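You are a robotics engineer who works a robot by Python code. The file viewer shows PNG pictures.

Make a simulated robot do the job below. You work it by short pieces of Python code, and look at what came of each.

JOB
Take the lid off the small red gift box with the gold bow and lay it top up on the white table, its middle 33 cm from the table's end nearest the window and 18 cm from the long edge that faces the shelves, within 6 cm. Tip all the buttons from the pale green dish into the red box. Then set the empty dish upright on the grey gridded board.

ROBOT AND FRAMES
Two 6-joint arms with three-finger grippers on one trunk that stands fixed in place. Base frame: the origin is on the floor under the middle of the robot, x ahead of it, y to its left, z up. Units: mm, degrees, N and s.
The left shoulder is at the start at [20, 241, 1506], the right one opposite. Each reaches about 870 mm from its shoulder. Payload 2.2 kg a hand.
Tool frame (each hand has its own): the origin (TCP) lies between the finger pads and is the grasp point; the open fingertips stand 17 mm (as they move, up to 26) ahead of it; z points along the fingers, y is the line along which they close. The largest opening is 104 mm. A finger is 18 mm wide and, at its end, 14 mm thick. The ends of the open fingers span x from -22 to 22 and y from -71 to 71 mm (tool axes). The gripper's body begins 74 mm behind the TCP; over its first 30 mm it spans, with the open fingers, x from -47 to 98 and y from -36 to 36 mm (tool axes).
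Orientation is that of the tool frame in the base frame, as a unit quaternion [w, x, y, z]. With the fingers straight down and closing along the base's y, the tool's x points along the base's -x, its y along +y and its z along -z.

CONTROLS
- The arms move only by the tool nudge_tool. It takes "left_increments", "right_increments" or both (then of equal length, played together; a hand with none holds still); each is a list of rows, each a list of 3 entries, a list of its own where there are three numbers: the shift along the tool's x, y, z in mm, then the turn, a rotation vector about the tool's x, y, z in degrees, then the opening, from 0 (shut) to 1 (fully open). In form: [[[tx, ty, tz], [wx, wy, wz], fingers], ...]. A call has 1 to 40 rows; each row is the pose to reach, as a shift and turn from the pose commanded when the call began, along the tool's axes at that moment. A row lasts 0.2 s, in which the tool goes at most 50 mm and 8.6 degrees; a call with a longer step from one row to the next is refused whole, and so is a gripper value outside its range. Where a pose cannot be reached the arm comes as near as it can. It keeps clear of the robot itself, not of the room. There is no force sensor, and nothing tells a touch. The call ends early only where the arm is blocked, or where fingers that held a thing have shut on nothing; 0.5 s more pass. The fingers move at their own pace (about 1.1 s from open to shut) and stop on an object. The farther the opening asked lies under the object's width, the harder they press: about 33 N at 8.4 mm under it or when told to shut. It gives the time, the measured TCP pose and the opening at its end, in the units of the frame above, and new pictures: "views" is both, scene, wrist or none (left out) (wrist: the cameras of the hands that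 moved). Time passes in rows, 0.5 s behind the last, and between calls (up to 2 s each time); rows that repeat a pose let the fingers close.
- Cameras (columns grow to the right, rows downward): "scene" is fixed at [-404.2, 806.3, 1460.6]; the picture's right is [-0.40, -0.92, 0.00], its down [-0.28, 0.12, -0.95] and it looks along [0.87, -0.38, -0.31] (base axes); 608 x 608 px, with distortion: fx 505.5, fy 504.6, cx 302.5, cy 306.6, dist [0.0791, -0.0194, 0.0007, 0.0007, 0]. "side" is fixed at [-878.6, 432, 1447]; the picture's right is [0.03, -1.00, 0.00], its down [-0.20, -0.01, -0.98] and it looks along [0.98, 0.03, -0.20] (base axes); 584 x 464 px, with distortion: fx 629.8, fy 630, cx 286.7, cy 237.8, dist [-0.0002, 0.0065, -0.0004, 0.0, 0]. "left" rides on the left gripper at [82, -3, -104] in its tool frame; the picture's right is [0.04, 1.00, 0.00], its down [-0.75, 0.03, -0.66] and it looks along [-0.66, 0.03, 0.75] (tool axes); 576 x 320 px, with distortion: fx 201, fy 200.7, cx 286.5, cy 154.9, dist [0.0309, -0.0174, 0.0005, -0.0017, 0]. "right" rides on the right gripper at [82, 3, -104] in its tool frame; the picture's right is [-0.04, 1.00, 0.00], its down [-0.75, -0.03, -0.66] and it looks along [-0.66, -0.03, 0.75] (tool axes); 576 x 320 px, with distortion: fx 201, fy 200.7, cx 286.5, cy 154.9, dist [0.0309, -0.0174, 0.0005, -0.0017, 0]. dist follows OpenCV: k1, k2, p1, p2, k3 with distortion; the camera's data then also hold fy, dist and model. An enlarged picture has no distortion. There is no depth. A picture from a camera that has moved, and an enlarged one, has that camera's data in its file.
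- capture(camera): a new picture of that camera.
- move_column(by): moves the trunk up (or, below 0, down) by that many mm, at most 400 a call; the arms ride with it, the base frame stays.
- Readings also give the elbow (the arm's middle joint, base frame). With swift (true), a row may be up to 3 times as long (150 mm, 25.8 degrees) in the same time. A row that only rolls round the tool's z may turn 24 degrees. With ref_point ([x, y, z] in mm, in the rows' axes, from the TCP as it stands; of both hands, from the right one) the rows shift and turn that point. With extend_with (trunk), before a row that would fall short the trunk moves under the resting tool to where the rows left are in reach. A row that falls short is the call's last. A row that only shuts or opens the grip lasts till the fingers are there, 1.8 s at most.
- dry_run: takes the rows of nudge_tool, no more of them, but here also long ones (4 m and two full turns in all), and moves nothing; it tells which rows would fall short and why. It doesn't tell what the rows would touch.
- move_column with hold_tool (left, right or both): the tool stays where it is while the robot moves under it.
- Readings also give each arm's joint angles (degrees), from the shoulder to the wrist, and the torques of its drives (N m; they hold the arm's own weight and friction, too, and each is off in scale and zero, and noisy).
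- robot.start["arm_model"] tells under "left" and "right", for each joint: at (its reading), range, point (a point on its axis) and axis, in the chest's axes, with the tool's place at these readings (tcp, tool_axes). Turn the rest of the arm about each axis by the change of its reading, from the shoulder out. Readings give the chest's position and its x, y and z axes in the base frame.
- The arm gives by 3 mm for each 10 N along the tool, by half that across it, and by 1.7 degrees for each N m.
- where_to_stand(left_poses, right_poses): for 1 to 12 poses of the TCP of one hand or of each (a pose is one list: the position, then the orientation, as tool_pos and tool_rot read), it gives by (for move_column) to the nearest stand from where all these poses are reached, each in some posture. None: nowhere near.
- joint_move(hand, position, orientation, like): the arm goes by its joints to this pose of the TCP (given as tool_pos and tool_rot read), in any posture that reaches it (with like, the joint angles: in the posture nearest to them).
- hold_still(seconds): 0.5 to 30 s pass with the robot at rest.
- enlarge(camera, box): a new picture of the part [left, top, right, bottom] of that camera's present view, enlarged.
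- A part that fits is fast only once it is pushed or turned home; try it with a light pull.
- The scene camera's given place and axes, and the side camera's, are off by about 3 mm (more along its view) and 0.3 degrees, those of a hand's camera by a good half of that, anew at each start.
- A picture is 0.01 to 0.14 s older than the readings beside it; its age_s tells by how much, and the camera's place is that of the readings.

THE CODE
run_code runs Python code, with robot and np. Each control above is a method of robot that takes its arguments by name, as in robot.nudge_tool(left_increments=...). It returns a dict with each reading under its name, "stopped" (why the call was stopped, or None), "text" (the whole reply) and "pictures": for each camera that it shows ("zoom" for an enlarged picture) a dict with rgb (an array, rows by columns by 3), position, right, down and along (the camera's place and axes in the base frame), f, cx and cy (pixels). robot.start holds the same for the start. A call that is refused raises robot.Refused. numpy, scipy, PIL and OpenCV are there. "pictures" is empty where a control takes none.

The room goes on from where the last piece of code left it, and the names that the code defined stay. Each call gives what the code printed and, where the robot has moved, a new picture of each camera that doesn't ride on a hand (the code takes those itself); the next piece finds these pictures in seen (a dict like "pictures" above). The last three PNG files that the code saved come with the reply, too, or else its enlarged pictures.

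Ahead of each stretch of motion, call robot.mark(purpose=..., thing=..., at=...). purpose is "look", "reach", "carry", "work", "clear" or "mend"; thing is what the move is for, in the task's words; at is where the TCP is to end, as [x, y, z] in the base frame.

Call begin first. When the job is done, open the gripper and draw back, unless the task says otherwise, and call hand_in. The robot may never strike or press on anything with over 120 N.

Request:
begin()

```text
The code runs in /workdir/runs/start0.
time: 0.0
left_tool_pos: [328.7, 417.3, 1379.6]
left_tool_rot: [0.0, 0.0, 1.0, 0.001]
left_gripper_width: 104.0
left_joint angles: [1.6, 113.6, 0.0, 123.6, 110.8, -78.5, 31.2]
left_joint torques: [9.71, 13.51, 0.12, -3.36, 0.13, -0.26, 0.07]
left_elbow: [45.8, 554.5, 1647.0]
right_tool_pos: [516.1, -242.1, 1116.7]
right_tool_rot: [0.0, 0.001, 1.0, 0.0]
right_gripper_width: 103.9
right_joint angles: [29.4, 0.0, 0.0, 85.7, 0.0, -115.1, 0.0]
right_joint torques: [16.42, -1.54, 1.15, 7.05, -0.09, 0.09, 0.02]
right_elbow: [214.0, -242.3, 1224.6]
trunk travel left (down, up): [-698.0, 44.0]
chest position: [-0.1, -0.2, 1506.1]
chest axes: [[1.0, 0.0, -0.0008], [0.0, 1.0, -0.0002], [0.0008, 0.0002, 1.0]]
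at 0 s; pictures: scene, side
```

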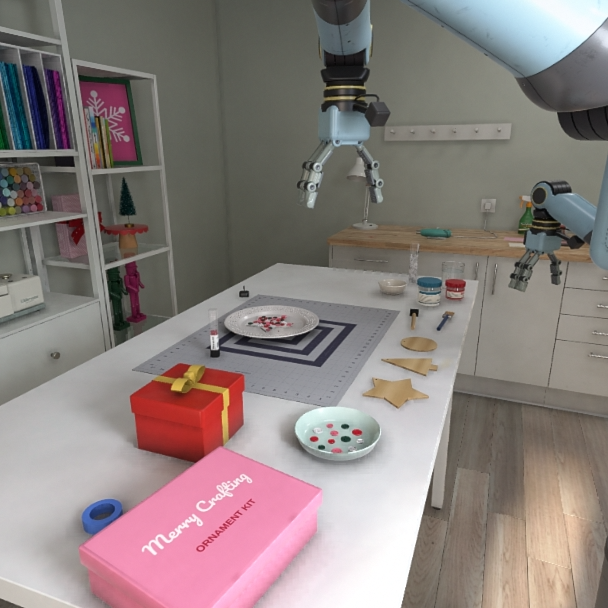

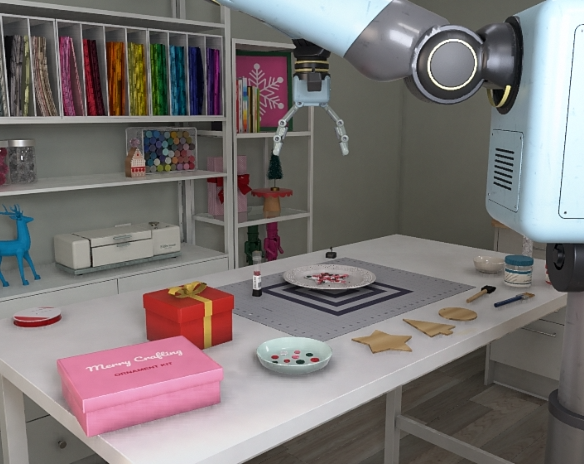

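```python
print(robot.start.keys())
for k,v in robot.start.items():
    if k not in('pictures',): print(k, v)
from PIL import Image
for k,p in robot.start['pictures'].items():
    print(k,{a:(b if a!='rgb' else b.shape) for a,b in p.items()})
L=robot.capture(camera='left'); R=robot.capture(camera='right')
for k,r in (('left',L),('right',R)):
    p=r['pictures'][k]
    print(k,{a:(b if a!='rgb' else b.shape) for a,b in p.items()})
    Image.fromarray(p['rgb']).resize((1152,640),Image.LANCZOS).save(k+'0.png')
import os;print(os.getcwd(),os.listdir('.'))
```

```text
dict_keys(['stopped', 'text', 'time', 'left_tool_pos', 'left_tool_rot', 'left_gripper_width', 'left_joint angles', 'left_joint torques', 'left_elbow', 'right_tool_pos', 'right_tool_rot', 'right_gripper_width', 'right_joint angles', 'right_joint torques', 'right_elbow', 'trunk travel left (down, up)', 'chest position', 'chest axes', 'pictures', 'arm_model'])
stopped None
text time: 0.0
left_tool_pos: [328.7, 417.3, 1379.6]
left_tool_rot: [0.0, 0.0, 1.0, 0.001]
left_gripper_width: 104.0
left_joint angles: [1.6, 113.6, 0.0, 123.6, 110.8, -78.5, 31.2]
left_joint torques: [9.71, 13.51, 0.12, -3.36, 0.13, -0.26, 0.07]
left_elbow: [45.8, 554.5, 1647.0]
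right_tool_pos: [516.1, -242.1, 1116.7]
right_tool_rot: [0.0, 0.001, 1.0, 0.0]
right_gripper_width: 103.9
right_joint angles: [29.4, 0.0, 0.0, 85.7, 0.0, -115.1, 0.0]
right_joint torques: [16.42, -1.54, 1.15, 7.05, -0.09, 0.09, 0.02]
right_elbow: [214.0, -242.3, 1224.6]
trunk travel left (down, up): [-698.0, 44.0]
chest position: [-0.1, -0.2, 1506.1]
chest axes: [[1.0, 0.0, -0.0008], [0.0, 1.0, -0.0002], [0.0008, 0.0002, 1.0]]
time 0.0
left_tool_pos [328.7, 417.3, 1379.6]
left_tool_rot [0.0, 0.0, 1.0, 0.001]
left_gripper_width 104.0
left_joint angles [1.6, 113.6, 0.0, 123.6, 110.8, -78.5, 31.2]
left_joint torques [9.71, 13.51, 0.12, -3.36, 0.13, -0.26, 0.07]
left_elbow [45.8, 554.5, 1647.0]
right_tool_pos [516.1, -242.1, 1116.7]
right_tool_rot [0.0, 0.001, 1.0, 0.0]
right_gripper_width 103.9
right_joint angles [29.4, 0.0, 0.0, 85.7, 0.0, -115.1, 0.0]
right_joint torques [16.42, -1.54, 1.15, 7.05, -0.09, 0.09, 0.02]
right_elbow [214.0, -242.3, 1224.6]
trunk travel left (down, up) [-698.0, 44.0]
chest position [-0.1, -0.2, 1506.1]
chest axes [[1.0, 0.0, -0.0008], [0.0, 1.0, -0.0002], [0.0008, 0.0002, 1.0]]
arm_model {'left': {'at': [1.61, 113.59, 0.0, 123.64, 110.82, -78.54, 31.19], 'range': [[-66.0, 170.0], [-23.0, 147.0], [0.0, 0.0], [2.0, 144.0], [-164.0, 164.0], [-115.0, 115.0], [-172.0, 172.0]], 'point': [[19.5, 170.0, 0.3], [19.5, 241.0, 0.3], [18.4, 335.3, 41.5], [46.0, 555.5, 138.5], [147.6, 527.2, 129.0], [328.2, 417.9, 86.4], [328.3, 417.9, 31.4]], 'axis': [[0.0, -1.0, -0.0002], [0.9996, 0.0, 0.0284], [0.0, 0.0, 0.0], [0.026, 0.4003, -0.916], [-0.8385, 0.5076, 0.198], [-0.5179, -0.8554, -0.0005], [-0.0008, -0.0001, 1.0]], 'slides': [False, False, False, False, False, False, False], 'tcp': [328.4, 417.9, -125.8], 'tool_axes': [[-1.0, 0.0, -0.0008], [0.0, 1.0, 0.0001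], [0.0008, 0.0001, -1.0]]}, 'right': {'at': [29.44, 0.0, 0.0, 85.74, 0.0, -115.14, 0.0], 'range': [[-66.0, 170.0], [-23.0, 147.0], [0.0, 0.0], [2.0, 144.0], [-164.0, 164.0], [-115.0, 115.0], [-172.0, 172.0]], 'point': [[19.5, -170.4, 0.2], [19.5, -241.4, 0.2], [70.2, -241.4, -89.4], [214.8, -241.4, -283.7], [319.5, -241.4, -268.0], [514.4, -241.4, -176.3], [514.4, -241.4, -231.3]], 'axis': [[0.0, -1.0, -0.0002], [-0.8707, 0.0001, -0.4918], [0.0, 0.0, 0.0], [0.0, -1.0, -0.0002], [0.9049, -0.0001, 0.4257], [0.0, -1.0, -0.0001], [0.0009, 0.0001, -1.0]], 'slides': [False, False, False, False, False, False, False], 'tcp': [514.6, -241.4, -388.5], 'tool_axes': [[-1.0, 0.0001, -0.0009], [0.0001, 1.0, 0.0001], [0.0009, 0.0001, -1.0]]}}
scene {'position': array([-404.2,  806.3, 1460.6]), 'right': array([-0.3958, -0.9184,  0.    ]), 'down': array([-0.2834,  0.1221, -0.9512]), 'along': array([ 0.8735, -0.3764, -0.3086]), 'f': 505.5, 'cx': 302.5, 'cy': 306.6, 'fy': 504.6, 'dist': array([ 0.0791, -0.0194,  0.0007,  0.0007,  0.    ]), 'model': 'radial', 'age_s': 0.044, 'rgb': (608, 608, 3)}
right {'position': array([ 433.6, -237.8, 1220.9]), 'right': array([ 4.030e-02,  9.992e-01, -6.000e-04]), 'down': array([ 0.7549, -0.0301,  0.6552]), 'along': array([ 0.6547, -0.0269, -0.7555]), 'f': 201.0, 'cx': 286.5, 'cy': 154.9, 'fy': 200.7, 'dist': array([ 0.0309, -0.0174,  0.0005, -0.0017,  0.    ]), 'model': 'radial', 'age_s': 0.049, 'rgb': (320, 576, 3)}
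left {'position': array([ 248.1,  416. , 1483.6]), 'right': array([-3.910e-02,  9.992e-01, -3.000e-04]), 'down': array([0.7546, 0.0298, 0.6555]), 'along': array([ 0.655 ,  0.0254, -0.7552]), 'f': 201.0, 'cx': 286.5, 'cy': 154.9, 'fy': 200.7, 'dist': array([ 0.0309, -0.0174,  0.0005, -0.0017,  0.    ]), 'model': 'radial', 'age_s': 0.033, 'rgb': (320, 576, 3)}
side {'position': array([-878.6,  432. , 1447. ]), 'right': array([ 0.033 , -0.9995,  0.    ]), 'down': array([-0.2024, -0.0067, -0.9793]), 'along': array([ 0.9787,  0.0323, -0.2025]), 'f': 629.8, 'cx': 286.7, 'cy': 237.8, 'fy': 630.0, 'dist': array([-0.0002,  0.0065, -0.0004,  0.    ,  0.    ]), 'model': 'radial', 'age_s': 0.02, 'rgb': (464, 584, 3)}
left {'position': array([ 248.1,  416. , 1483.6]), 'right': array([-3.910e-02,  9.992e-01, -3.000e-04]), 'down': array([0.7546, 0.0298, 0.6555]), 'along': array([ 0.655 ,  0.0254, -0.7552]), 'f': 201.0, 'cx': 286.5, 'cy': 154.9, 'fy': 200.7, 'dist': array([ 0.0309, -0.0174,  0.0005, -0.0017,  0.    ]), 'model': 'radial', 'age_s': 0.033, 'rgb': (320, 576, 3)}
right {'position': array([ 433.6, -237.8, 1220.9]), 'right': array([ 4.030e-02,  9.992e-01, -6.000e-04]), 'down': array([ 0.7549, -0.0301,  0.6552]), 'along': array([ 0.6547, -0.0269, -0.7555]), 'f': 201.0, 'cx': 286.5, 'cy': 154.9, 'fy': 200.7, 'dist': array([ 0.0309, -0.0174,  0.0005, -0.0017,  0.    ]), 'model': 'radial', 'age_s': 0.049, 'rgb': (320, 576, 3)}
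/workdir/runs/start0 ['now.json', '.link', 'left0.png', '.new', '.mark', '.shown', 'right0.png', 'printed.txt', 'pics']
at 0 s; pictures: left0.png, right0.png
```

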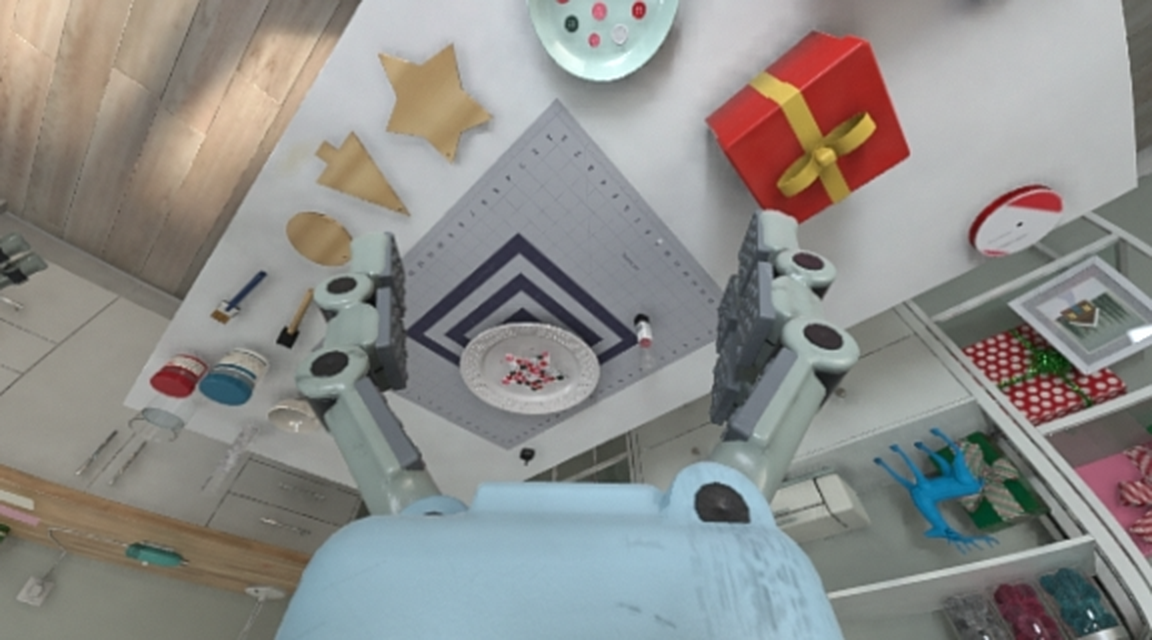

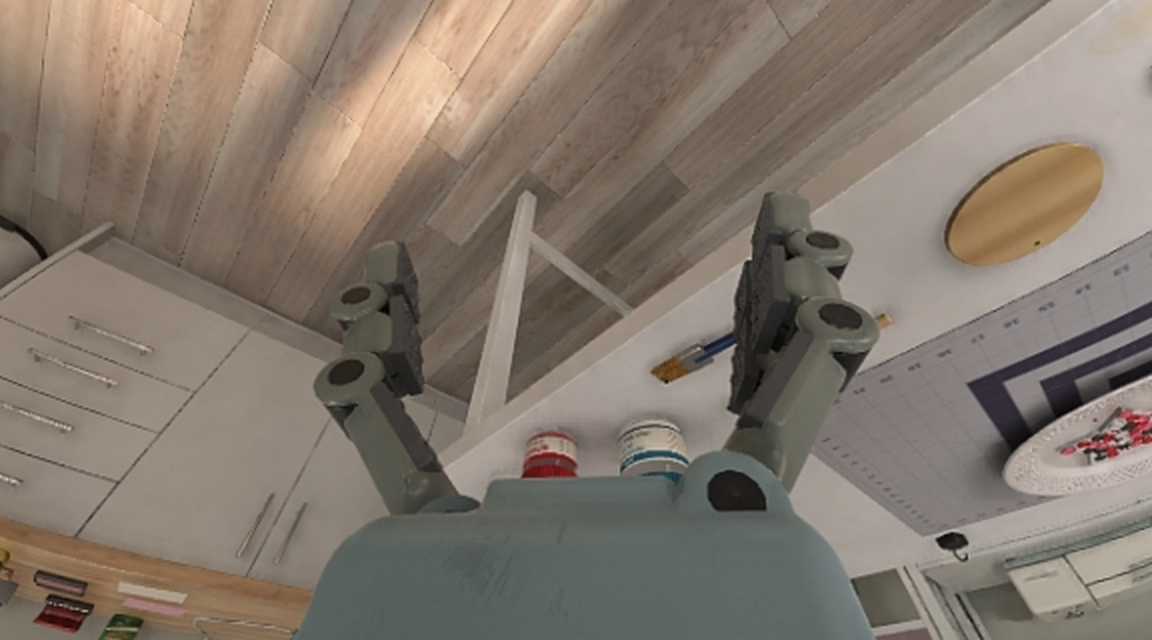

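```python
import cv2
from scipy.spatial.transform import Rotation as Rot
P0=dict(robot.start['pictures'])
def ray(p,u,v):
    fy=p.get('fy',p['f'])
    if p.get('dist') is not None:
        K=np.array([[p['f'],0,p['cx']],[0,fy,p['cy']],[0,0,1.]])
        x,y=cv2.undistortPoints(np.array([[[u,v]]],float),K,np.array(p['dist'],float))[0,0]
    else:
        x,y=(u-p['cx'])/p['f'],(v-p['cy'])/fy
    d=x*np.array(p['right'])+y*np.array(p['down'])+np.array(p['along'])
    return np.array(p['position'],float),d/np.linalg.norm(d)
def proj(p,X):
    X=np.atleast_2d(np.array(X,float))-np.array(p['position'])
    c=np.stack([X@np.array(p['right']),X@np.array(p['down']),X@np.array(p['along'])],1)
    fy=p.get('fy',p['f'])
    K=np.array([[p['f'],0,p['cx']],[0,fy,p['cy']],[0,0,1.]])
    d=np.array(p['dist'],float) if p.get('dist') is not None else np.zeros(5)
    return cv2.projectPoints(c,np.zeros(3),np.zeros(3),K,d)[0][:,0]
def tri(*obs):
    A=np.zeros((3,3));b=np.zeros(3);rs=[]
    for p,u,v in obs:
        o,d=ray(p,u,v);M=np.eye(3)-np.outer(d,d);A+=M;b+=M@o;rs.append((o,M))
    X=np.linalg.solve(A,b)
    return X.round(1),[round(float(np.linalg.norm(M@(X-o))),1) for o,M in rs]
def onz(p,u,v,z):
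    o,d=ray(p,u,v);return (o+d*(z-o[2])/d[2]).round(1)
def zoom(cam,box,name):
    r=robot.enlarge(camera=cam,box=box);p=r['pictures']['zoom']
    Image.fromarray(p['rgb']).save(name+'.png')
    print(name,p['rgb'].shape,{a:b for a,b in p.items() if a!='rgb'})
    return p
zs_box=zoom('scene',[115,340,255,480],'zs_box')
zd_box=zoom('side',[130,255,250,365],'zd_box')
zl_box=zoom('left',[340,0,470,125],'zl_box')
```

```text
zs_box (608, 608, 3) {'position': array([-404.2,  806.3, 1460.6]), 'right': array([-0.3958, -0.9184,  0.    ]), 'down': array([-0.2834,  0.1221, -0.9512]), 'along': array([ 0.8735, -0.3764, -0.3086]), 'f': 2212.6, 'cx': 813.1, 'cy': -144.9, 'age_s': 0.044}
zd_box (462, 584, 3) {'position': array([-878.6,  432. , 1447. ]), 'right': array([ 0.033 , -0.9995,  0.    ]), 'down': array([-0.2024, -0.0067, -0.9793]), 'along': array([ 0.9787,  0.0323, -0.2025]), 'f': 2645.2, 'cx': 698.0, 'cy': -72.4, 'age_s': 0.02}
zl_box (320, 576, 3) {'position': array([ 248.1,  416. , 1483.6]), 'right': array([-3.910e-02,  9.992e-01, -3.000e-04]), 'down': array([0.7546, 0.0298, 0.6555]), 'along': array([ 0.655 ,  0.0254, -0.7552]), 'f': 515.5, 'cx': -15.0, 'cy': 396.1, 'age_s': 0.033}
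at 0 s; pictures: zs_box.png, zd_box.png, zl_box.png
```

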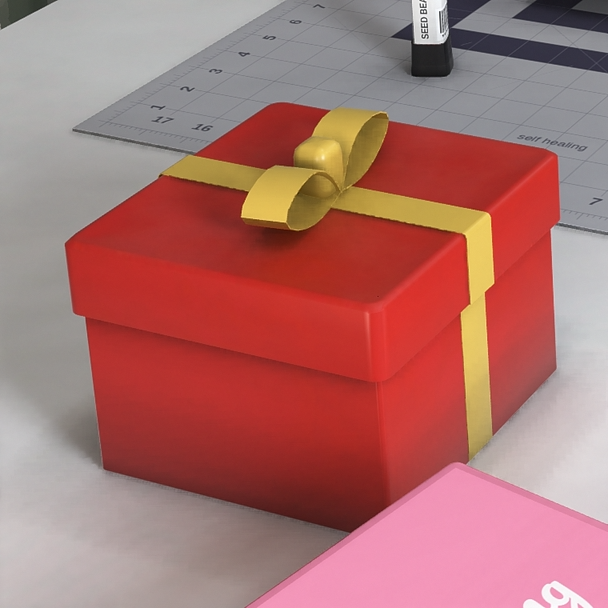

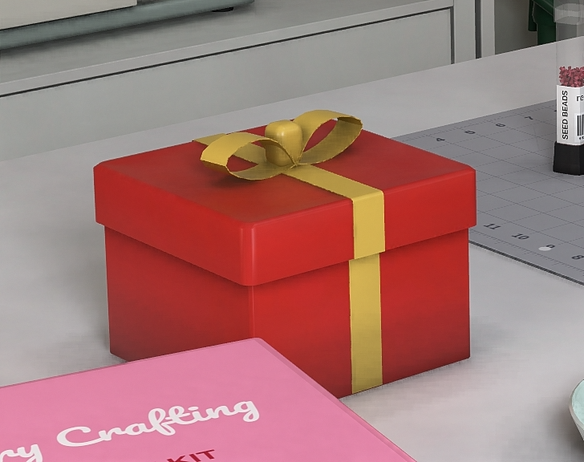

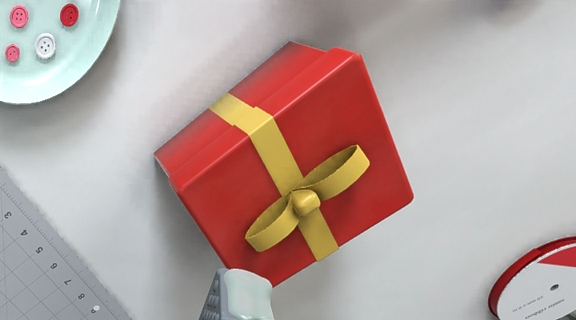

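```python
print('near corner', tri((zs_box,374,305),(zd_box,247,224),(zl_box,360,54)))
print('left corner', tri((zs_box,65,243),(zd_box,94,165),(zl_box,414,199)))
print('right corner', tri((zs_box,558,151),(zd_box,476,168),(zl_box,179,192)))
print('knot', tri((zs_box,317,146),(zd_box,284,126),(zl_box,307,203)))
print('bottom right', tri((zs_box,556,370),(zd_box,470,357),(zl_box,154,154)))
print('bottom left', tri((zs_box,104,469),(zd_box,111,353)))
zs_k=zoom('scene',[160,352,215,407],'zs_k')
zd_k=zoom('side',[160,270,215,312],'zd_k')
zl_k=zoom('left',[380,52,445,104],'zl_k')
```

```text
near corner (array([ 292.4,  676.3, 1065.2]), [4.5, 5.1, 2.4])
left corner (array([ 387.7,  772.2, 1063.5]), [4.5, 5.3, 2.4])
right corner (array([ 389.1,  579.8, 1064.3]), [4.5, 5.9, 2.6])
knot (array([ 387.7,  675.4, 1084.6]), [4.6, 5.5, 4.1])
bottom right (array([388.6, 584.4, 964.4]), [4.3, 5.9, 2.7])
bottom left (array([379.5, 767.9, 969. ]), [4.9, 4.9])
zs_k (608, 608, 3) {'position': array([-404.2,  806.3, 1460.6]), 'right': array([-0.3958, -0.9184,  0.    ]), 'down': array([-0.2834,  0.1221, -0.9512]), 'along': array([ 0.8735, -0.3764, -0.3086]), 'f': 5598.6, 'cx': 1570.0, 'cy': -500.0, 'age_s': 0.044}
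zd_k (462, 584, 3) {'position': array([-878.6,  432. , 1447. ]), 'right': array([ 0.033 , -0.9995,  0.    ]), 'down': array([-0.2024, -0.0067, -0.9793]), 'along': array([ 0.9787,  0.0323, -0.2025]), 'f': 6681.7, 'cx': 1344.4, 'cy': -333.3, 'age_s': 0.02}
zl_k (320, 576, 3) {'position': array([ 248.1,  416. , 1483.6]), 'right': array([-3.910e-02,  9.992e-01, -3.000e-04]), 'down': array([0.7546, 0.0298, 0.6555]), 'along': array([ 0.655 ,  0.0254, -0.7552]), 'f': 1246.1, 'cx': -486.8, 'cy': 633.4, 'age_s': 0.033}
at 0 s; pictures: zs_k.png, zd_k.png, zl_k.png
```

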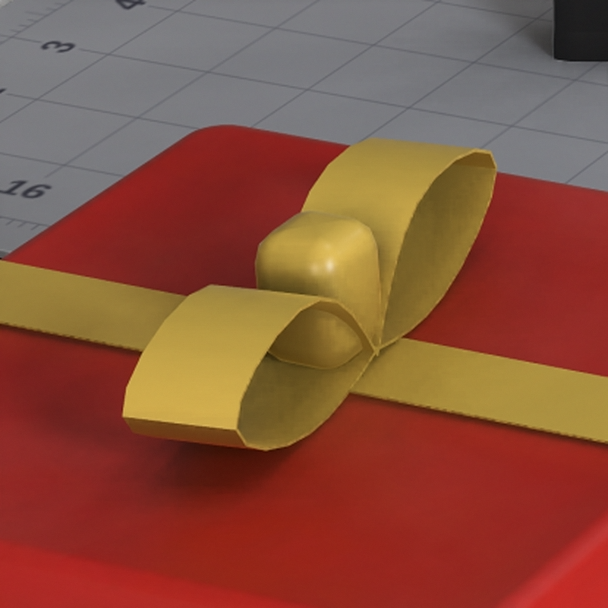

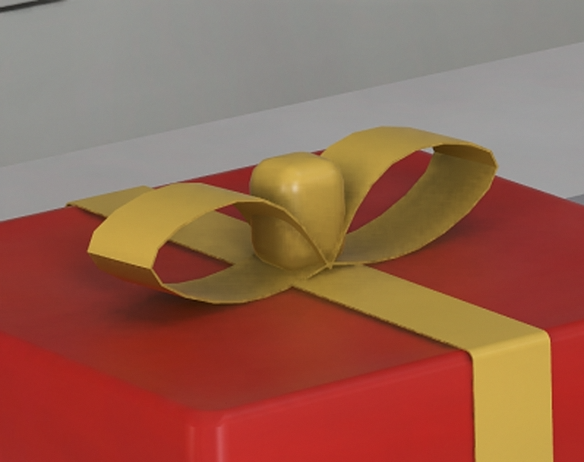

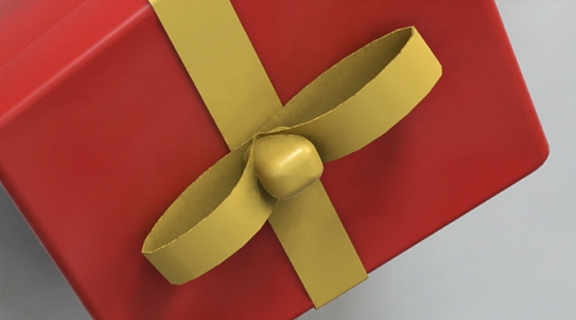

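```python
zs_d=zoom('scene',[285,380,395,490],'zs_d')
zd_d=zoom('side',[245,315,345,395],'zd_d')
zl_d=zoom('left',[240,0,360,66],'zl_d')
```

```text
zs_d (608, 608, 3) {'position': array([-404.2,  806.3, 1460.6]), 'right': array([-0.3958, -0.9184,  0.    ]), 'down': array([-0.2834,  0.1221, -0.9512]), 'along': array([ 0.8735, -0.3764, -0.3086]), 'f': 2807.4, 'cx': 96.9, 'cy': -403.9, 'age_s': 0.044}
zd_d (462, 584, 3) {'position': array([-878.6,  432. , 1447. ]), 'right': array([ 0.033 , -0.9995,  0.    ]), 'down': array([-0.2024, -0.0067, -0.9793]), 'along': array([ 0.9787,  0.0323, -0.2025]), 'f': 3635.6, 'cx': 244.1, 'cy': -445.5, 'age_s': 0.02}
zl_d (320, 576, 3) {'position': array([ 248.1,  416. , 1483.6]), 'right': array([-3.910e-02,  9.992e-01, -3.000e-04]), 'down': array([0.7546, 0.0298, 0.6555]), 'along': array([ 0.655 ,  0.0254, -0.7552]), 'f': 970.7, 'cx': 222.6, 'cy': 743.9, 'age_s': 0.033}
at 0 s; pictures: zs_d.png, zd_d.png, zl_d.png
```

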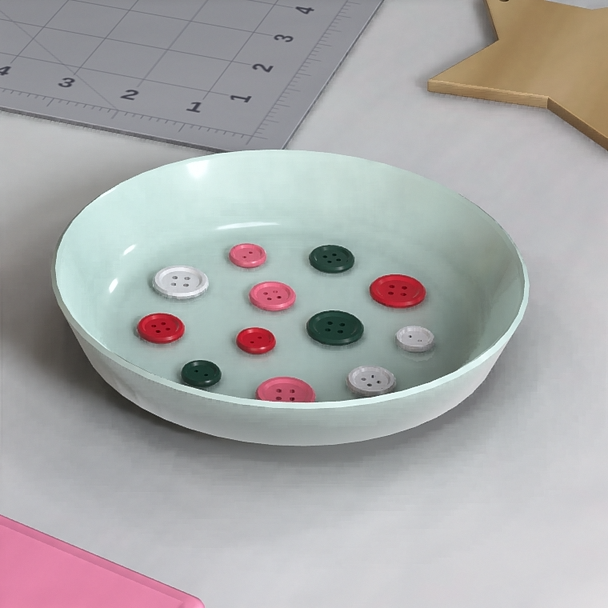

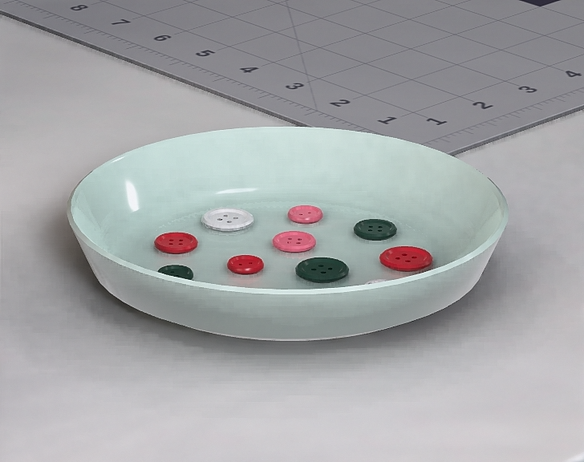

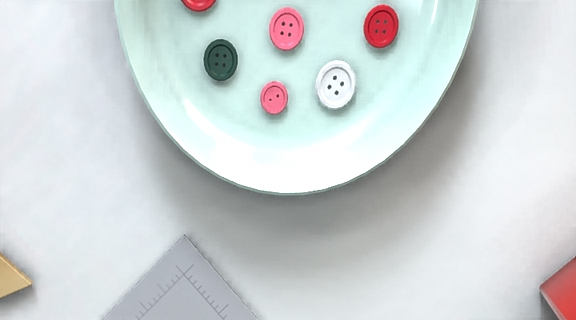

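```python
zs_b=zoom('scene',[220,240,460,420],'zs_b')
zd_b=zoom('side',[290,240,500,370],'zd_b')
zl_b=zoom('left',[130,10,380,150],'zl_b')
```

```text
zs_b (608, 608, 3) {'position': array([-404.2,  806.3, 1460.6]), 'right': array([-0.3958, -0.9184,  0.    ]), 'down': array([-0.2834,  0.1221, -0.9512]), 'along': array([ 0.8735, -0.3764, -0.3086]), 'f': 1288.4, 'cx': 209.7, 'cy': 244.8, 'age_s': 0.044}
zd_b (462, 584, 3) {'position': array([-878.6,  432. , 1447. ]), 'right': array([ 0.033 , -0.9995,  0.    ]), 'down': array([-0.2024, -0.0067, -0.9793]), 'along': array([ 0.9787,  0.0323, -0.2025]), 'f': 1751.4, 'cx': -9.3, 'cy': 44.0, 'age_s': 0.02}
zl_b (320, 576, 3) {'position': array([ 248.1,  416. , 1483.6]), 'right': array([-3.910e-02,  9.992e-01, -3.000e-04]), 'down': array([0.7546, 0.0298, 0.6555]), 'along': array([ 0.655 ,  0.0254, -0.7552]), 'f': 464.0, 'cx': 358.1, 'cy': 331.3, 'age_s': 0.033}
at 0 s; pictures: zs_b.png, zd_b.png, zl_b.png
```

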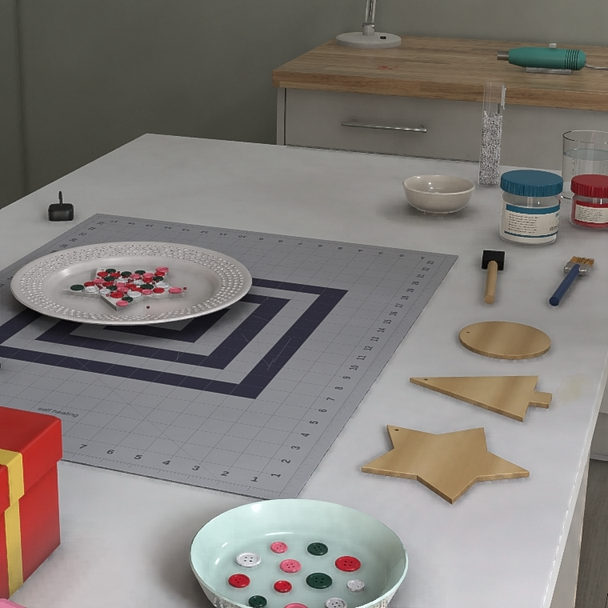

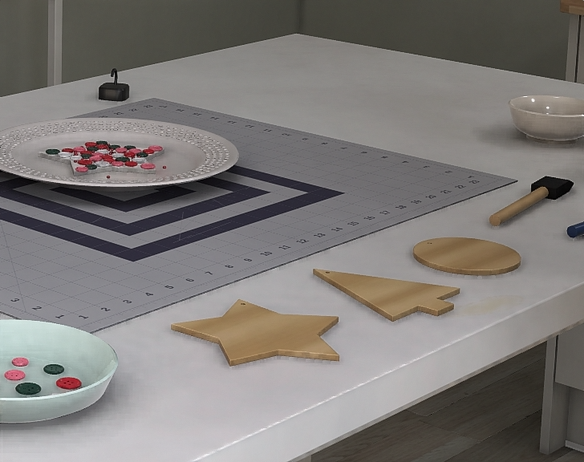

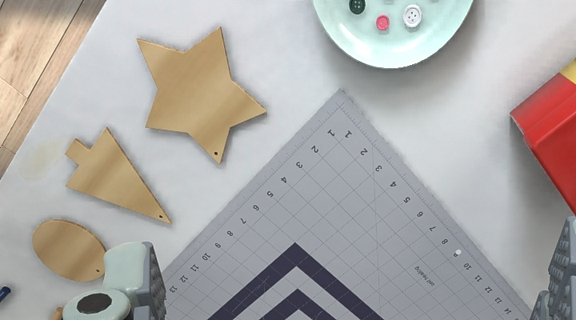

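```python
from scipy.optimize import least_squares
obs=[
 [('s',zs_d,180,280),('d',zd_d,228,217),('l',zl_d,336,84)],
 [('s',zs_d,248,254),('d',zd_d,305,213),('l',zl_d,274,97)],
 [('s',zs_d,331,257),('d',zd_d,375,228),('l',zl_d,221,60)],
 [('s',zs_d,272,294),('d',zd_d,294,240),('l',zl_d,286,29)],
 [('s',zs_d,160,326),('d',zd_d,176,241),('l',zl_d,381,26)],
 [('s',zs_b,388,426),('d',zd_b,239,299),('l',zl_b,221,165)],
 [('s',zs_b,361,468),('d',zd_b,171,325),('l',zl_b,268,113)],
 [('s',zs_b,452,499),('d',zd_b,231,361),('l',zl_b,221,27)],
 [('s',zs_b,529,473),('d',zd_b,339,356),('l',zl_b,137,40)],
 [('s',zs_b,484,428),('d',zd_b,338,317),('l',zl_b,146,127)],
 [('s',zs_b,410,378),('d',zd_b,313,269),('l',zl_b,172,224)],
 [('s',zs_b,256,399),('d',zd_b,134,262),('l',zl_b,295,242)],
 [('s',zs_b,349,290),('d',zd_b,346,193)],
 [('s',zs_b,458,255),('d',zd_b,517,180)],
 [('s',zs_b,97,213),('d',zd_b,152,98)],
 [('s',zs_b,147,133),('d',zd_b,297,34)],
 [('s',zs_k,378,351),('d',zd_k,331,265),('l',zl_k,256,134)],
 [('s',zs_box,558,151),('d',zd_box,476,168),('l',zl_box,179,192)],
 [('s',zs_box,556,370),('d',zd_box,470,357),('l',zl_box,154,154)],
 [('s',zs_box,65,243),('d',zd_box,94,165),('l',zl_box,414,199)],
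]
def adj(p,c):
    q=dict(p);Rm=Rot.from_rotvec(np.radians(c[3:6])).as_matrix()
    q['position']=np.array(p['position'])+c[:3]
    for k in('right','down','along'):q[k]=Rm@np.array(p[k])
    return q
X0=np.array([tri(*[o[1:] for o in ob])[0] for ob in obs])
idx={'s':0,'d':1,'l':2}
def res(x):
    C=x[:18].reshape(3,6);X=x[18:].reshape(-1,3);r=[]
    for ob,Xi in zip(obs,X):
        for k,p,u,v in ob:
            o,d=ray(adj(p,C[idx[k]]),u,v);e=Xi-o;r+=list((e-d*(e@d))/(0.0006*np.linalg.norm(e)+0.3))
    r+=list((C/np.array([[3,3,3,.3,.3,.3],[3,3,3,.3,.3,.3],[1.7,1.7,1.7,.18,.18,.18]])).ravel())
    return np.array(r)
s=least_squares(res,np.r_[np.zeros(18),X0.ravel()])
CC=s.x[:18].reshape(3,6);print(CC.round(2));print(s.x[18:].reshape(-1,3).round(1));print(np.sqrt(np.mean(s.fun**2)))
S=lambda p:adj(p,CC[0]);D=lambda p:adj(p,CC[1]);Lc=lambda p:adj(p,CC[2])
zs_e=zoom('scene',[0,380,228,608],'zs_e')
zd_e=zoom('side',[0,270,240,464],'zd_e')
zl_e=zoom('left',[400,0,576,170],'zl_e')
```

```text
[[-1.55 -0.87  0.4   0.13  0.17  0.02]
 [ 0.6  -1.41  0.03 -0.21 -0.15 -0.21]
 [ 0.31  0.73 -0.14  0.03 -0.03 -0.1 ]]
[[ 307.6  469.1  970.8]
 [ 313.4  442.2  970.5]
 [ 300.8  418.2  970.6]
 [ 288.9  445.6  970.5]
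 [ 286.4  486.   970.5]
 [ 454.1  270.3  968.8]
 [ 397.5  328.   968. ]
 [ 322.9  291.   969.6]
 [ 336.5  209.7  968.6]
 [ 415.9  197.7  969.5]
 [ 529.6  200.   969.7]
 [ 550.7  348.4  966.7]
 [ 767.6  132.2  966.6]
 [ 821.3  -46.6  966.8]
 [1155.1  296.5  968.2]
 [1584.6   63.9  962.6]
 [ 383.9  666.2 1066.6]
 [ 389.8  577.3 1064.4]
 [ 389.4  582.   964.2]
 [ 388.6  769.6 1063.7]]
0.2533645431769084
zs_e (608, 608, 3) {'position': array([-404.2,  806.3, 1460.6]), 'right': array([-0.3958, -0.9184,  0.    ]), 'down': array([-0.2834,  0.1221, -0.9512]), 'along': array([ 0.8735, -0.3764, -0.3086]), 'f': 1381.7, 'cx': 806.5, 'cy': -195.7, 'age_s': 0.044}
zd_e (462, 584, 3) {'position': array([-878.6,  432. , 1447. ]), 'right': array([ 0.033 , -0.9995,  0.    ]), 'down': array([-0.2024, -0.0067, -0.9793]), 'along': array([ 0.9787,  0.0323, -0.2025]), 'f': 1499.8, 'cx': 688.8, 'cy': -76.8, 'age_s': 0.02}
zl_e (320, 576, 3) {'position': array([ 248.1,  416. , 1483.6]), 'right': array([-3.910e-02,  9.992e-01, -3.000e-04]), 'down': array([0.7546, 0.0298, 0.6555]), 'along': array([ 0.655 ,  0.0254, -0.7552]), 'f': 346.4, 'cx': -12.7, 'cy': 293.7, 'age_s': 0.033}
at 0 s; pictures: zs_e.png, zd_e.png, zl_e.png
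```

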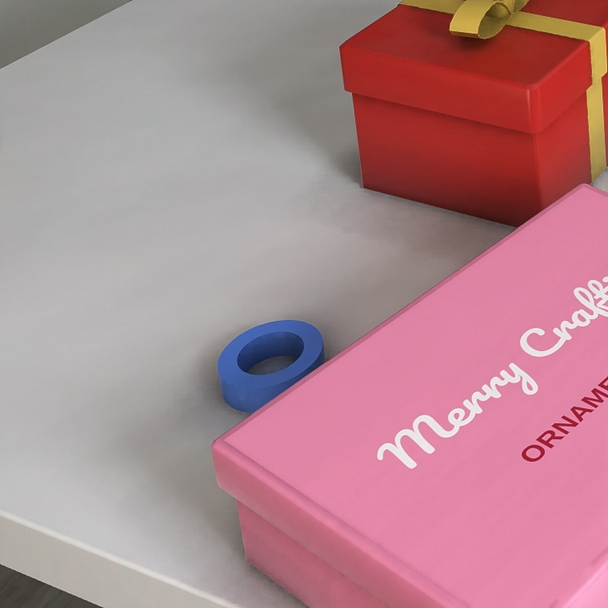

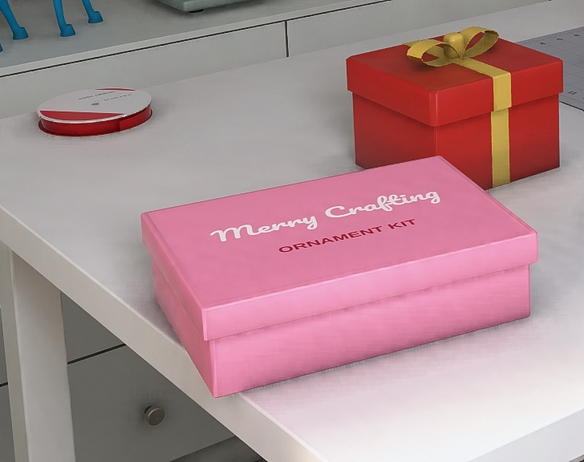

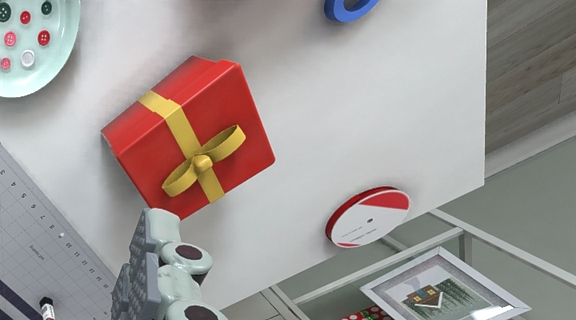

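```python
ZT=964
c=onz(Lc(zl_e),484,185,ZT);print('corner',c)
endp=[onz(Lc(zl_e),487,2,ZT),onz(S(zs_e),0,512,ZT),onz(S(zs_e),236,604,ZT),onz(D(zd_e),0,206,ZT),onz(D(zd_e),320,460,ZT)]
print('end',endp)
lp=[onz(Lc(zl_e),270,287,ZT),onz(S(zs_e),0,68,ZT),onz(S(zs_e),130,0,ZT),onz(D(zd_e),0,119,ZT),onz(D(zd_e),340,49,ZT),onz(S(zs_b),147,133,ZT)]
print('long',lp)
def fitline(P):
    P=np.array(P)[:,:2];m=P.mean(0);u=np.linalg.svd(P-m)[2][0];return m,u
print(fitline(endp+[c]),fitline(lp+[c]))
def ortho(p,z,x0=-200,x1=900,y0=0,y1=1300,s=0.7):
    xs=np.arange(x1,x0,-1/s);ys=np.arange(y1,y0,-1/s)
    XX,YY=np.meshgrid(xs,ys,indexing='ij')
    Pp=np.stack([XX.ravel(),YY.ravel(),np.full(XX.size,z)],1)
    uv=proj(p,Pp).reshape(*XX.shape,2).astype(np.float32)
    Q=Pp-p['position'];cs=(Q@p['along'])/np.linalg.norm(Q,axis=1)
    uv[(cs<0.5).reshape(XX.shape)]=-1
    im=cv2.remap(p['rgb'],uv[...,0],uv[...,1],cv2.INTER_CUBIC)
    for x in range(x0,x1,100):
        cv2.line(im,(0,int((x1-x)*s)),(im.shape[1],int((x1-x)*s)),(0,160,0),1);cv2.putText(im,str(x),(2,int((x1-x)*s)-2),0,.4,(255,255,0))
    for y in range(y0,y1,100):
        cv2.line(im,(int((y1-y)*s),0),(int((y1-y)*s),im.shape[0]),(0,160,0),1);cv2.putText(im,str(y),(int((y1-y)*s)+2,12),0,.4,(255,255,0))
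    return im
Image.fromarray(ortho(Lc(P0['left']),ZT)).save('o1.png')
Image.fromarray(ortho(S(P0['scene']),ZT)).save('o2.png')
Image.fromarray(ortho(D(P0['side']),ZT)).save('o3.png')
```

```text
corner [ 445.9 1200.1  964. ]
end [array([235.1, 990. , 964. ]), array([190.1, 945.1, 964. ]), array([ 96.3, 849.1, 964. ]), array([ 281.7, 1036.9,  964. ]), array([-89.6, 667.3, 964. ])]
long [array([661.6, 985. , 964. ]), array([651.9, 991.3, 964. ]), array([736.8, 907.7, 964. ]), array([ 498.6, 1142.3,  964. ]), array([752.3, 873.6, 964. ]), array([1578.9,   66.1,  964. ])]
(array([193.25      , 948.08333333]), array([-0.70821304, -0.70599879])) (array([760.85714286, 880.87142857]), array([ 0.70744281, -0.7067706 ]))
at 0 s; pictures: o1.png, o2.png, o3.png
```

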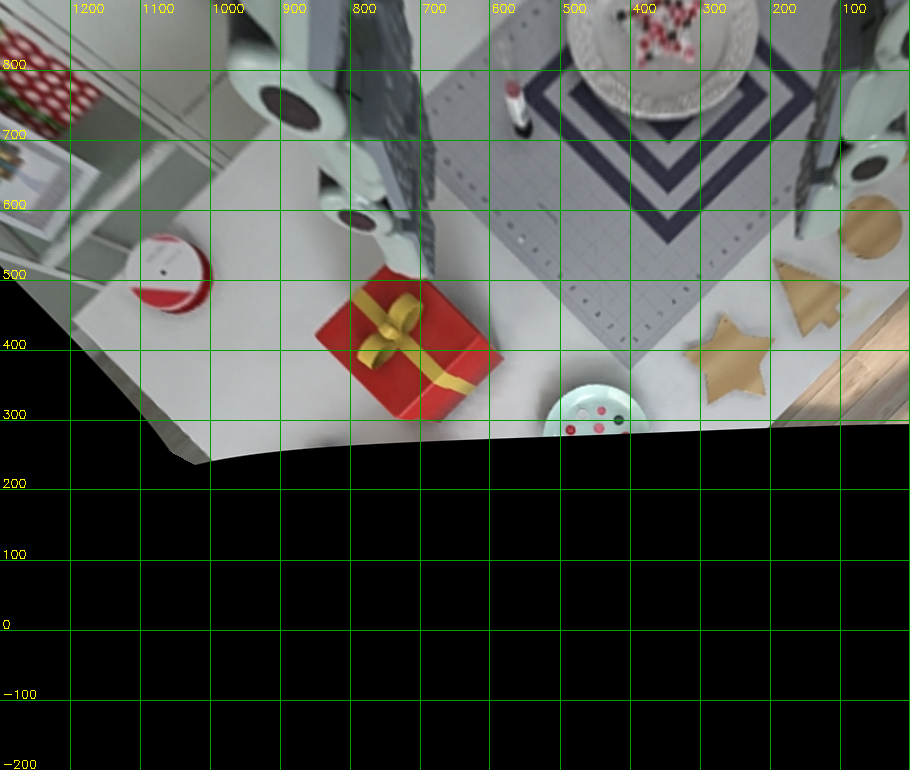

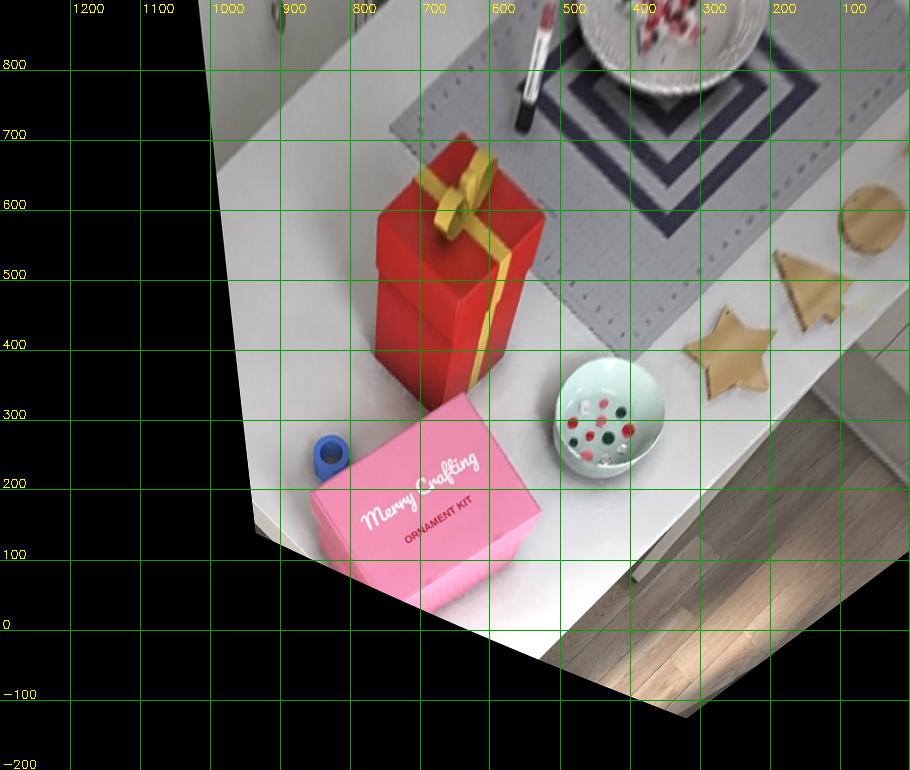

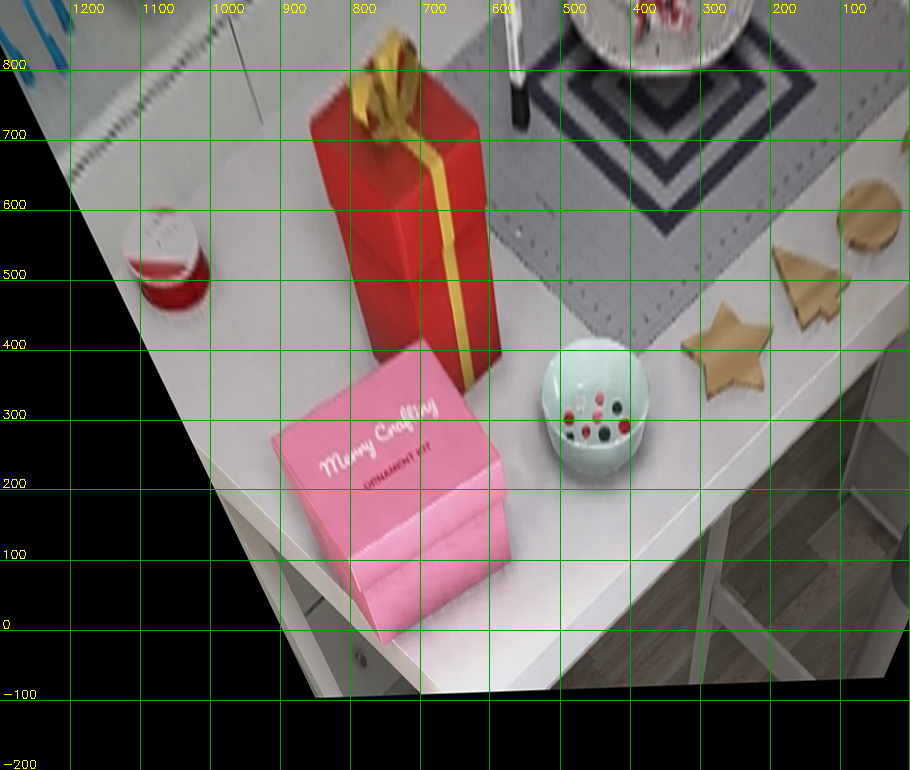

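```python
def q_of(M):
    x,y,z,w=Rot.from_matrix(M).as_quat();return [float(w),float(x),float(y),float(z)]
def M_of(q): return Rot.from_quat([q[1],q[2],q[3],q[0]]).as_matrix()
def Rz(a): return Rot.from_euler('z',a,degrees=True).as_matrix()
def Ry(a): return Rot.from_euler('y',a,degrees=True).as_matrix()
def Rx(a): return Rot.from_euler('x',a,degrees=True).as_matrix()
DOWN=np.array([[-1,0,0],[0,1,0],[0,0,-1.]])
def ori(yaw,lean=0,flip=False):
    # fingers lean toward heading yaw; closing axis horizontal, across the heading
    M=Rz(yaw)@Ry(-lean)@DOWN
    return M@Rz(180) if flip else M
def pose(p,M): return [float(a) for a in p]+q_of(M)
for lean in (0,15,25,35,45,55):
    for yaw in (45,):
        for flip in (False,True):
            r=robot.where_to_stand(left_poses=[pose([550,838,1012],ori(yaw,lean,flip))])
            print(lean,yaw,flip,r['text'])
```

```text
0 45 False by: None
0 45 True by: None
15 45 False by: None
15 45 True by: None
25 45 False by: None
25 45 True by: None
35 45 False by: None
35 45 True by: None
45 45 False by: None
45 45 True by: None
55 45 False by: -400.0
55 45 True by: -400.0
at 0 s; pictures: scene, side
```

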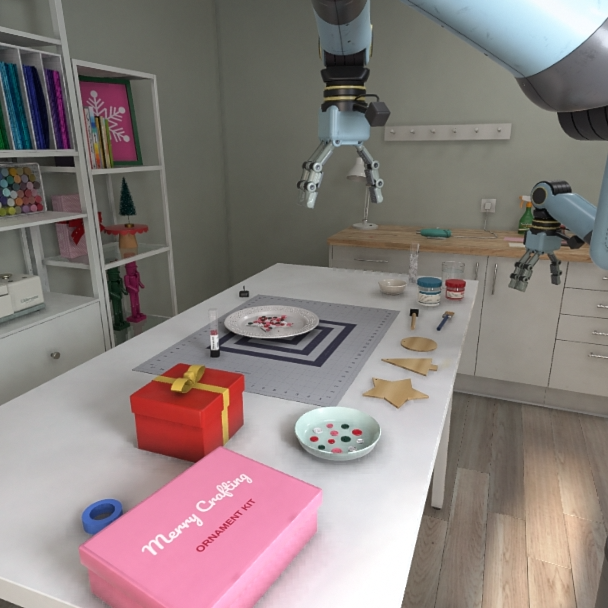

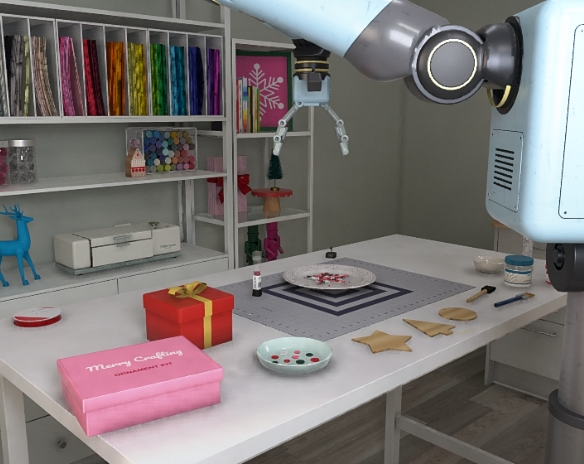

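```python
rimS=[(51,272),(70,222),(120,183),(200,156),(285,150),(370,160),(450,189),(505,232),(529,285),(510,335),(460,374),(390,399),(310,408),(230,403),(150,378),(85,335)]
rimD=[(68,209),(90,174),(150,145),(220,130),(290,126),(370,134),(440,152),(490,180),(510,215),(490,248),(430,277),(360,291),(290,294),(210,287),(130,266),(85,238)]
rimL=[(114,5),(131,75),(175,143),(230,183),(288,195),(345,183),(400,148),(450,84),(479,5)]
def circ(sets,x0):
    def f(x):
        return np.array([np.linalg.norm((lambda o,d:o+d*(x[2]-o[2])/d[2])(*ray(p,u,v))[:2]-x[:2])-x[3] for p,pts in sets for u,v in pts])
    s=least_squares(f,x0);return s.x.round(1),np.abs(s.fun).max().round(2)
print(circ([(S(zs_d),rimS),(D(zd_d),rimD),(Lc(zl_d),rimL)],[277,447,995,75]))
botS=[(180,425),(240,441),(300,446),(360,441),(420,424),(465,398)]
botD=[(130,306),(190,328),(240,337),(290,340),(350,336),(410,321),(455,302)]
print(circ([(S(zs_d),botS),(D(zd_d),botD)],[277,447,970,60]))
# knot
print('knot top',tri((S(zs_k),316,232),(D(zd_k),297,166),(Lc(zl_k),297,170)))
print('loop ends',tri((S(zs_k),496,165),(D(zd_k),498,167),(Lc(zl_k),141,250)),tri((S(zs_k),238,430),(D(zd_k),153,268),(Lc(zl_k),415,27)),tri((S(zs_k),123,415),(D(zd_k),87,251),(Lc(zl_k),442,68)))
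print('ribbon ends',tri((S(zs_box),479,223),(D(zd_box),368,194),(Lc(zl_box),261,127)),tri((S(zs_box),174,165),(Lc(zl_box),328,254)))
print('lid lower edge',tri((S(zs_box),378,382),(D(zd_box),248,286)),tri((S(zs_box),73,313),(D(zd_box),96,222)))
print('pink',tri((S(zs_e),584,184),(D(zd_e),440,156)),tri((S(zs_e),212,442),(D(zd_e),141,213)),tri((S(P0['scene']),322,489),(D(zd_e),537,231)))
print('tube',tri((S(P0['scene']),215,356),(D(P0['side']),257,295),(Lc(P0['left']),321,159)),tri((S(P0['scene']),213,310),(D(P0['side']),257,251)))
z1=zoom('scene',[240,0,460,220],'z1')
z2=zoom('side',[200,0,540,200],'z2')
z3=zoom('scene',[490,170,608,300],'z3')
```

```text
(array([274.2, 447.7, 988.7,  74. ]), np.float64(1.4))
(array([273.9, 448.1, 968.8,  63.8]), np.float64(1.05))
knot top (array([ 388.6,  673.2, 1085.6]), [0.4, 0.2, 0.5])
loop ends (array([ 420.8,  638.4, 1076.7]), [0.5, 0.3, 0.7]) (array([ 347.1,  694. , 1076.8]), [0.4, 0.2, 0.6]) (array([ 358.5,  708.8, 1076.6]), [0.4, 0.1, 0.4])
ribbon ends (array([ 340.1,  623.9, 1065.4]), [0.7, 0.2, 0.5]) (array([ 438. ,  722.5, 1064.3]), [0.3, 0.3])
lid lower edge (array([ 294.4,  674.2, 1034.1]), [0.2, 0.2]) (array([ 388.8,  769.7, 1033.9]), [0.0, 0.0])
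pink (array([ 242.7,  659.1, 1027.8]), [0.1, 0.1]) (array([ 119.6,  850.1, 1028. ]), [0.3, 0.3]) (array([  94.5,  562.9, 1029.4]), [0.1, 0.1])
tube (array([711.7, 554.1, 966.8]), [1.2, 1.2, 0.4]) (array([ 708.8,  553.3, 1085.6]), [1.7, 1.7])
z1 (608, 608, 3) {'position': array([-404.2,  806.3, 1460.6]), 'right': array([-0.3958, -0.9184,  0.    ]), 'down': array([-0.2834,  0.1221, -0.9512]), 'along': array([ 0.8735, -0.3764, -0.3086]), 'f': 1407.8, 'cx': 173.6, 'cy': 839.4, 'age_s': 0.044}
z2 (462, 584, 3) {'position': array([-878.6,  432. , 1447. ]), 'right': array([ 0.033 , -0.9995,  0.    ]), 'down': array([-0.2024, -0.0067, -0.9793]), 'along': array([ 0.9787,  0.0323, -0.2025]), 'f': 1082.2, 'cx': 148.8, 'cy': 409.5, 'age_s': 0.02}
z3 (608, 608, 3) {'position': array([-404.2,  806.3, 1460.6]), 'right': array([-0.3958, -0.9184,  0.    ]), 'down': array([-0.2834,  0.1221, -0.9512]), 'along': array([ 0.8735, -0.3764, -0.3086]), 'f': 2396.0, 'cx': -820.9, 'cy': 639.1, 'age_s': 0.044}
at 0 s; pictures: z1.png, z2.png, z3.png
```

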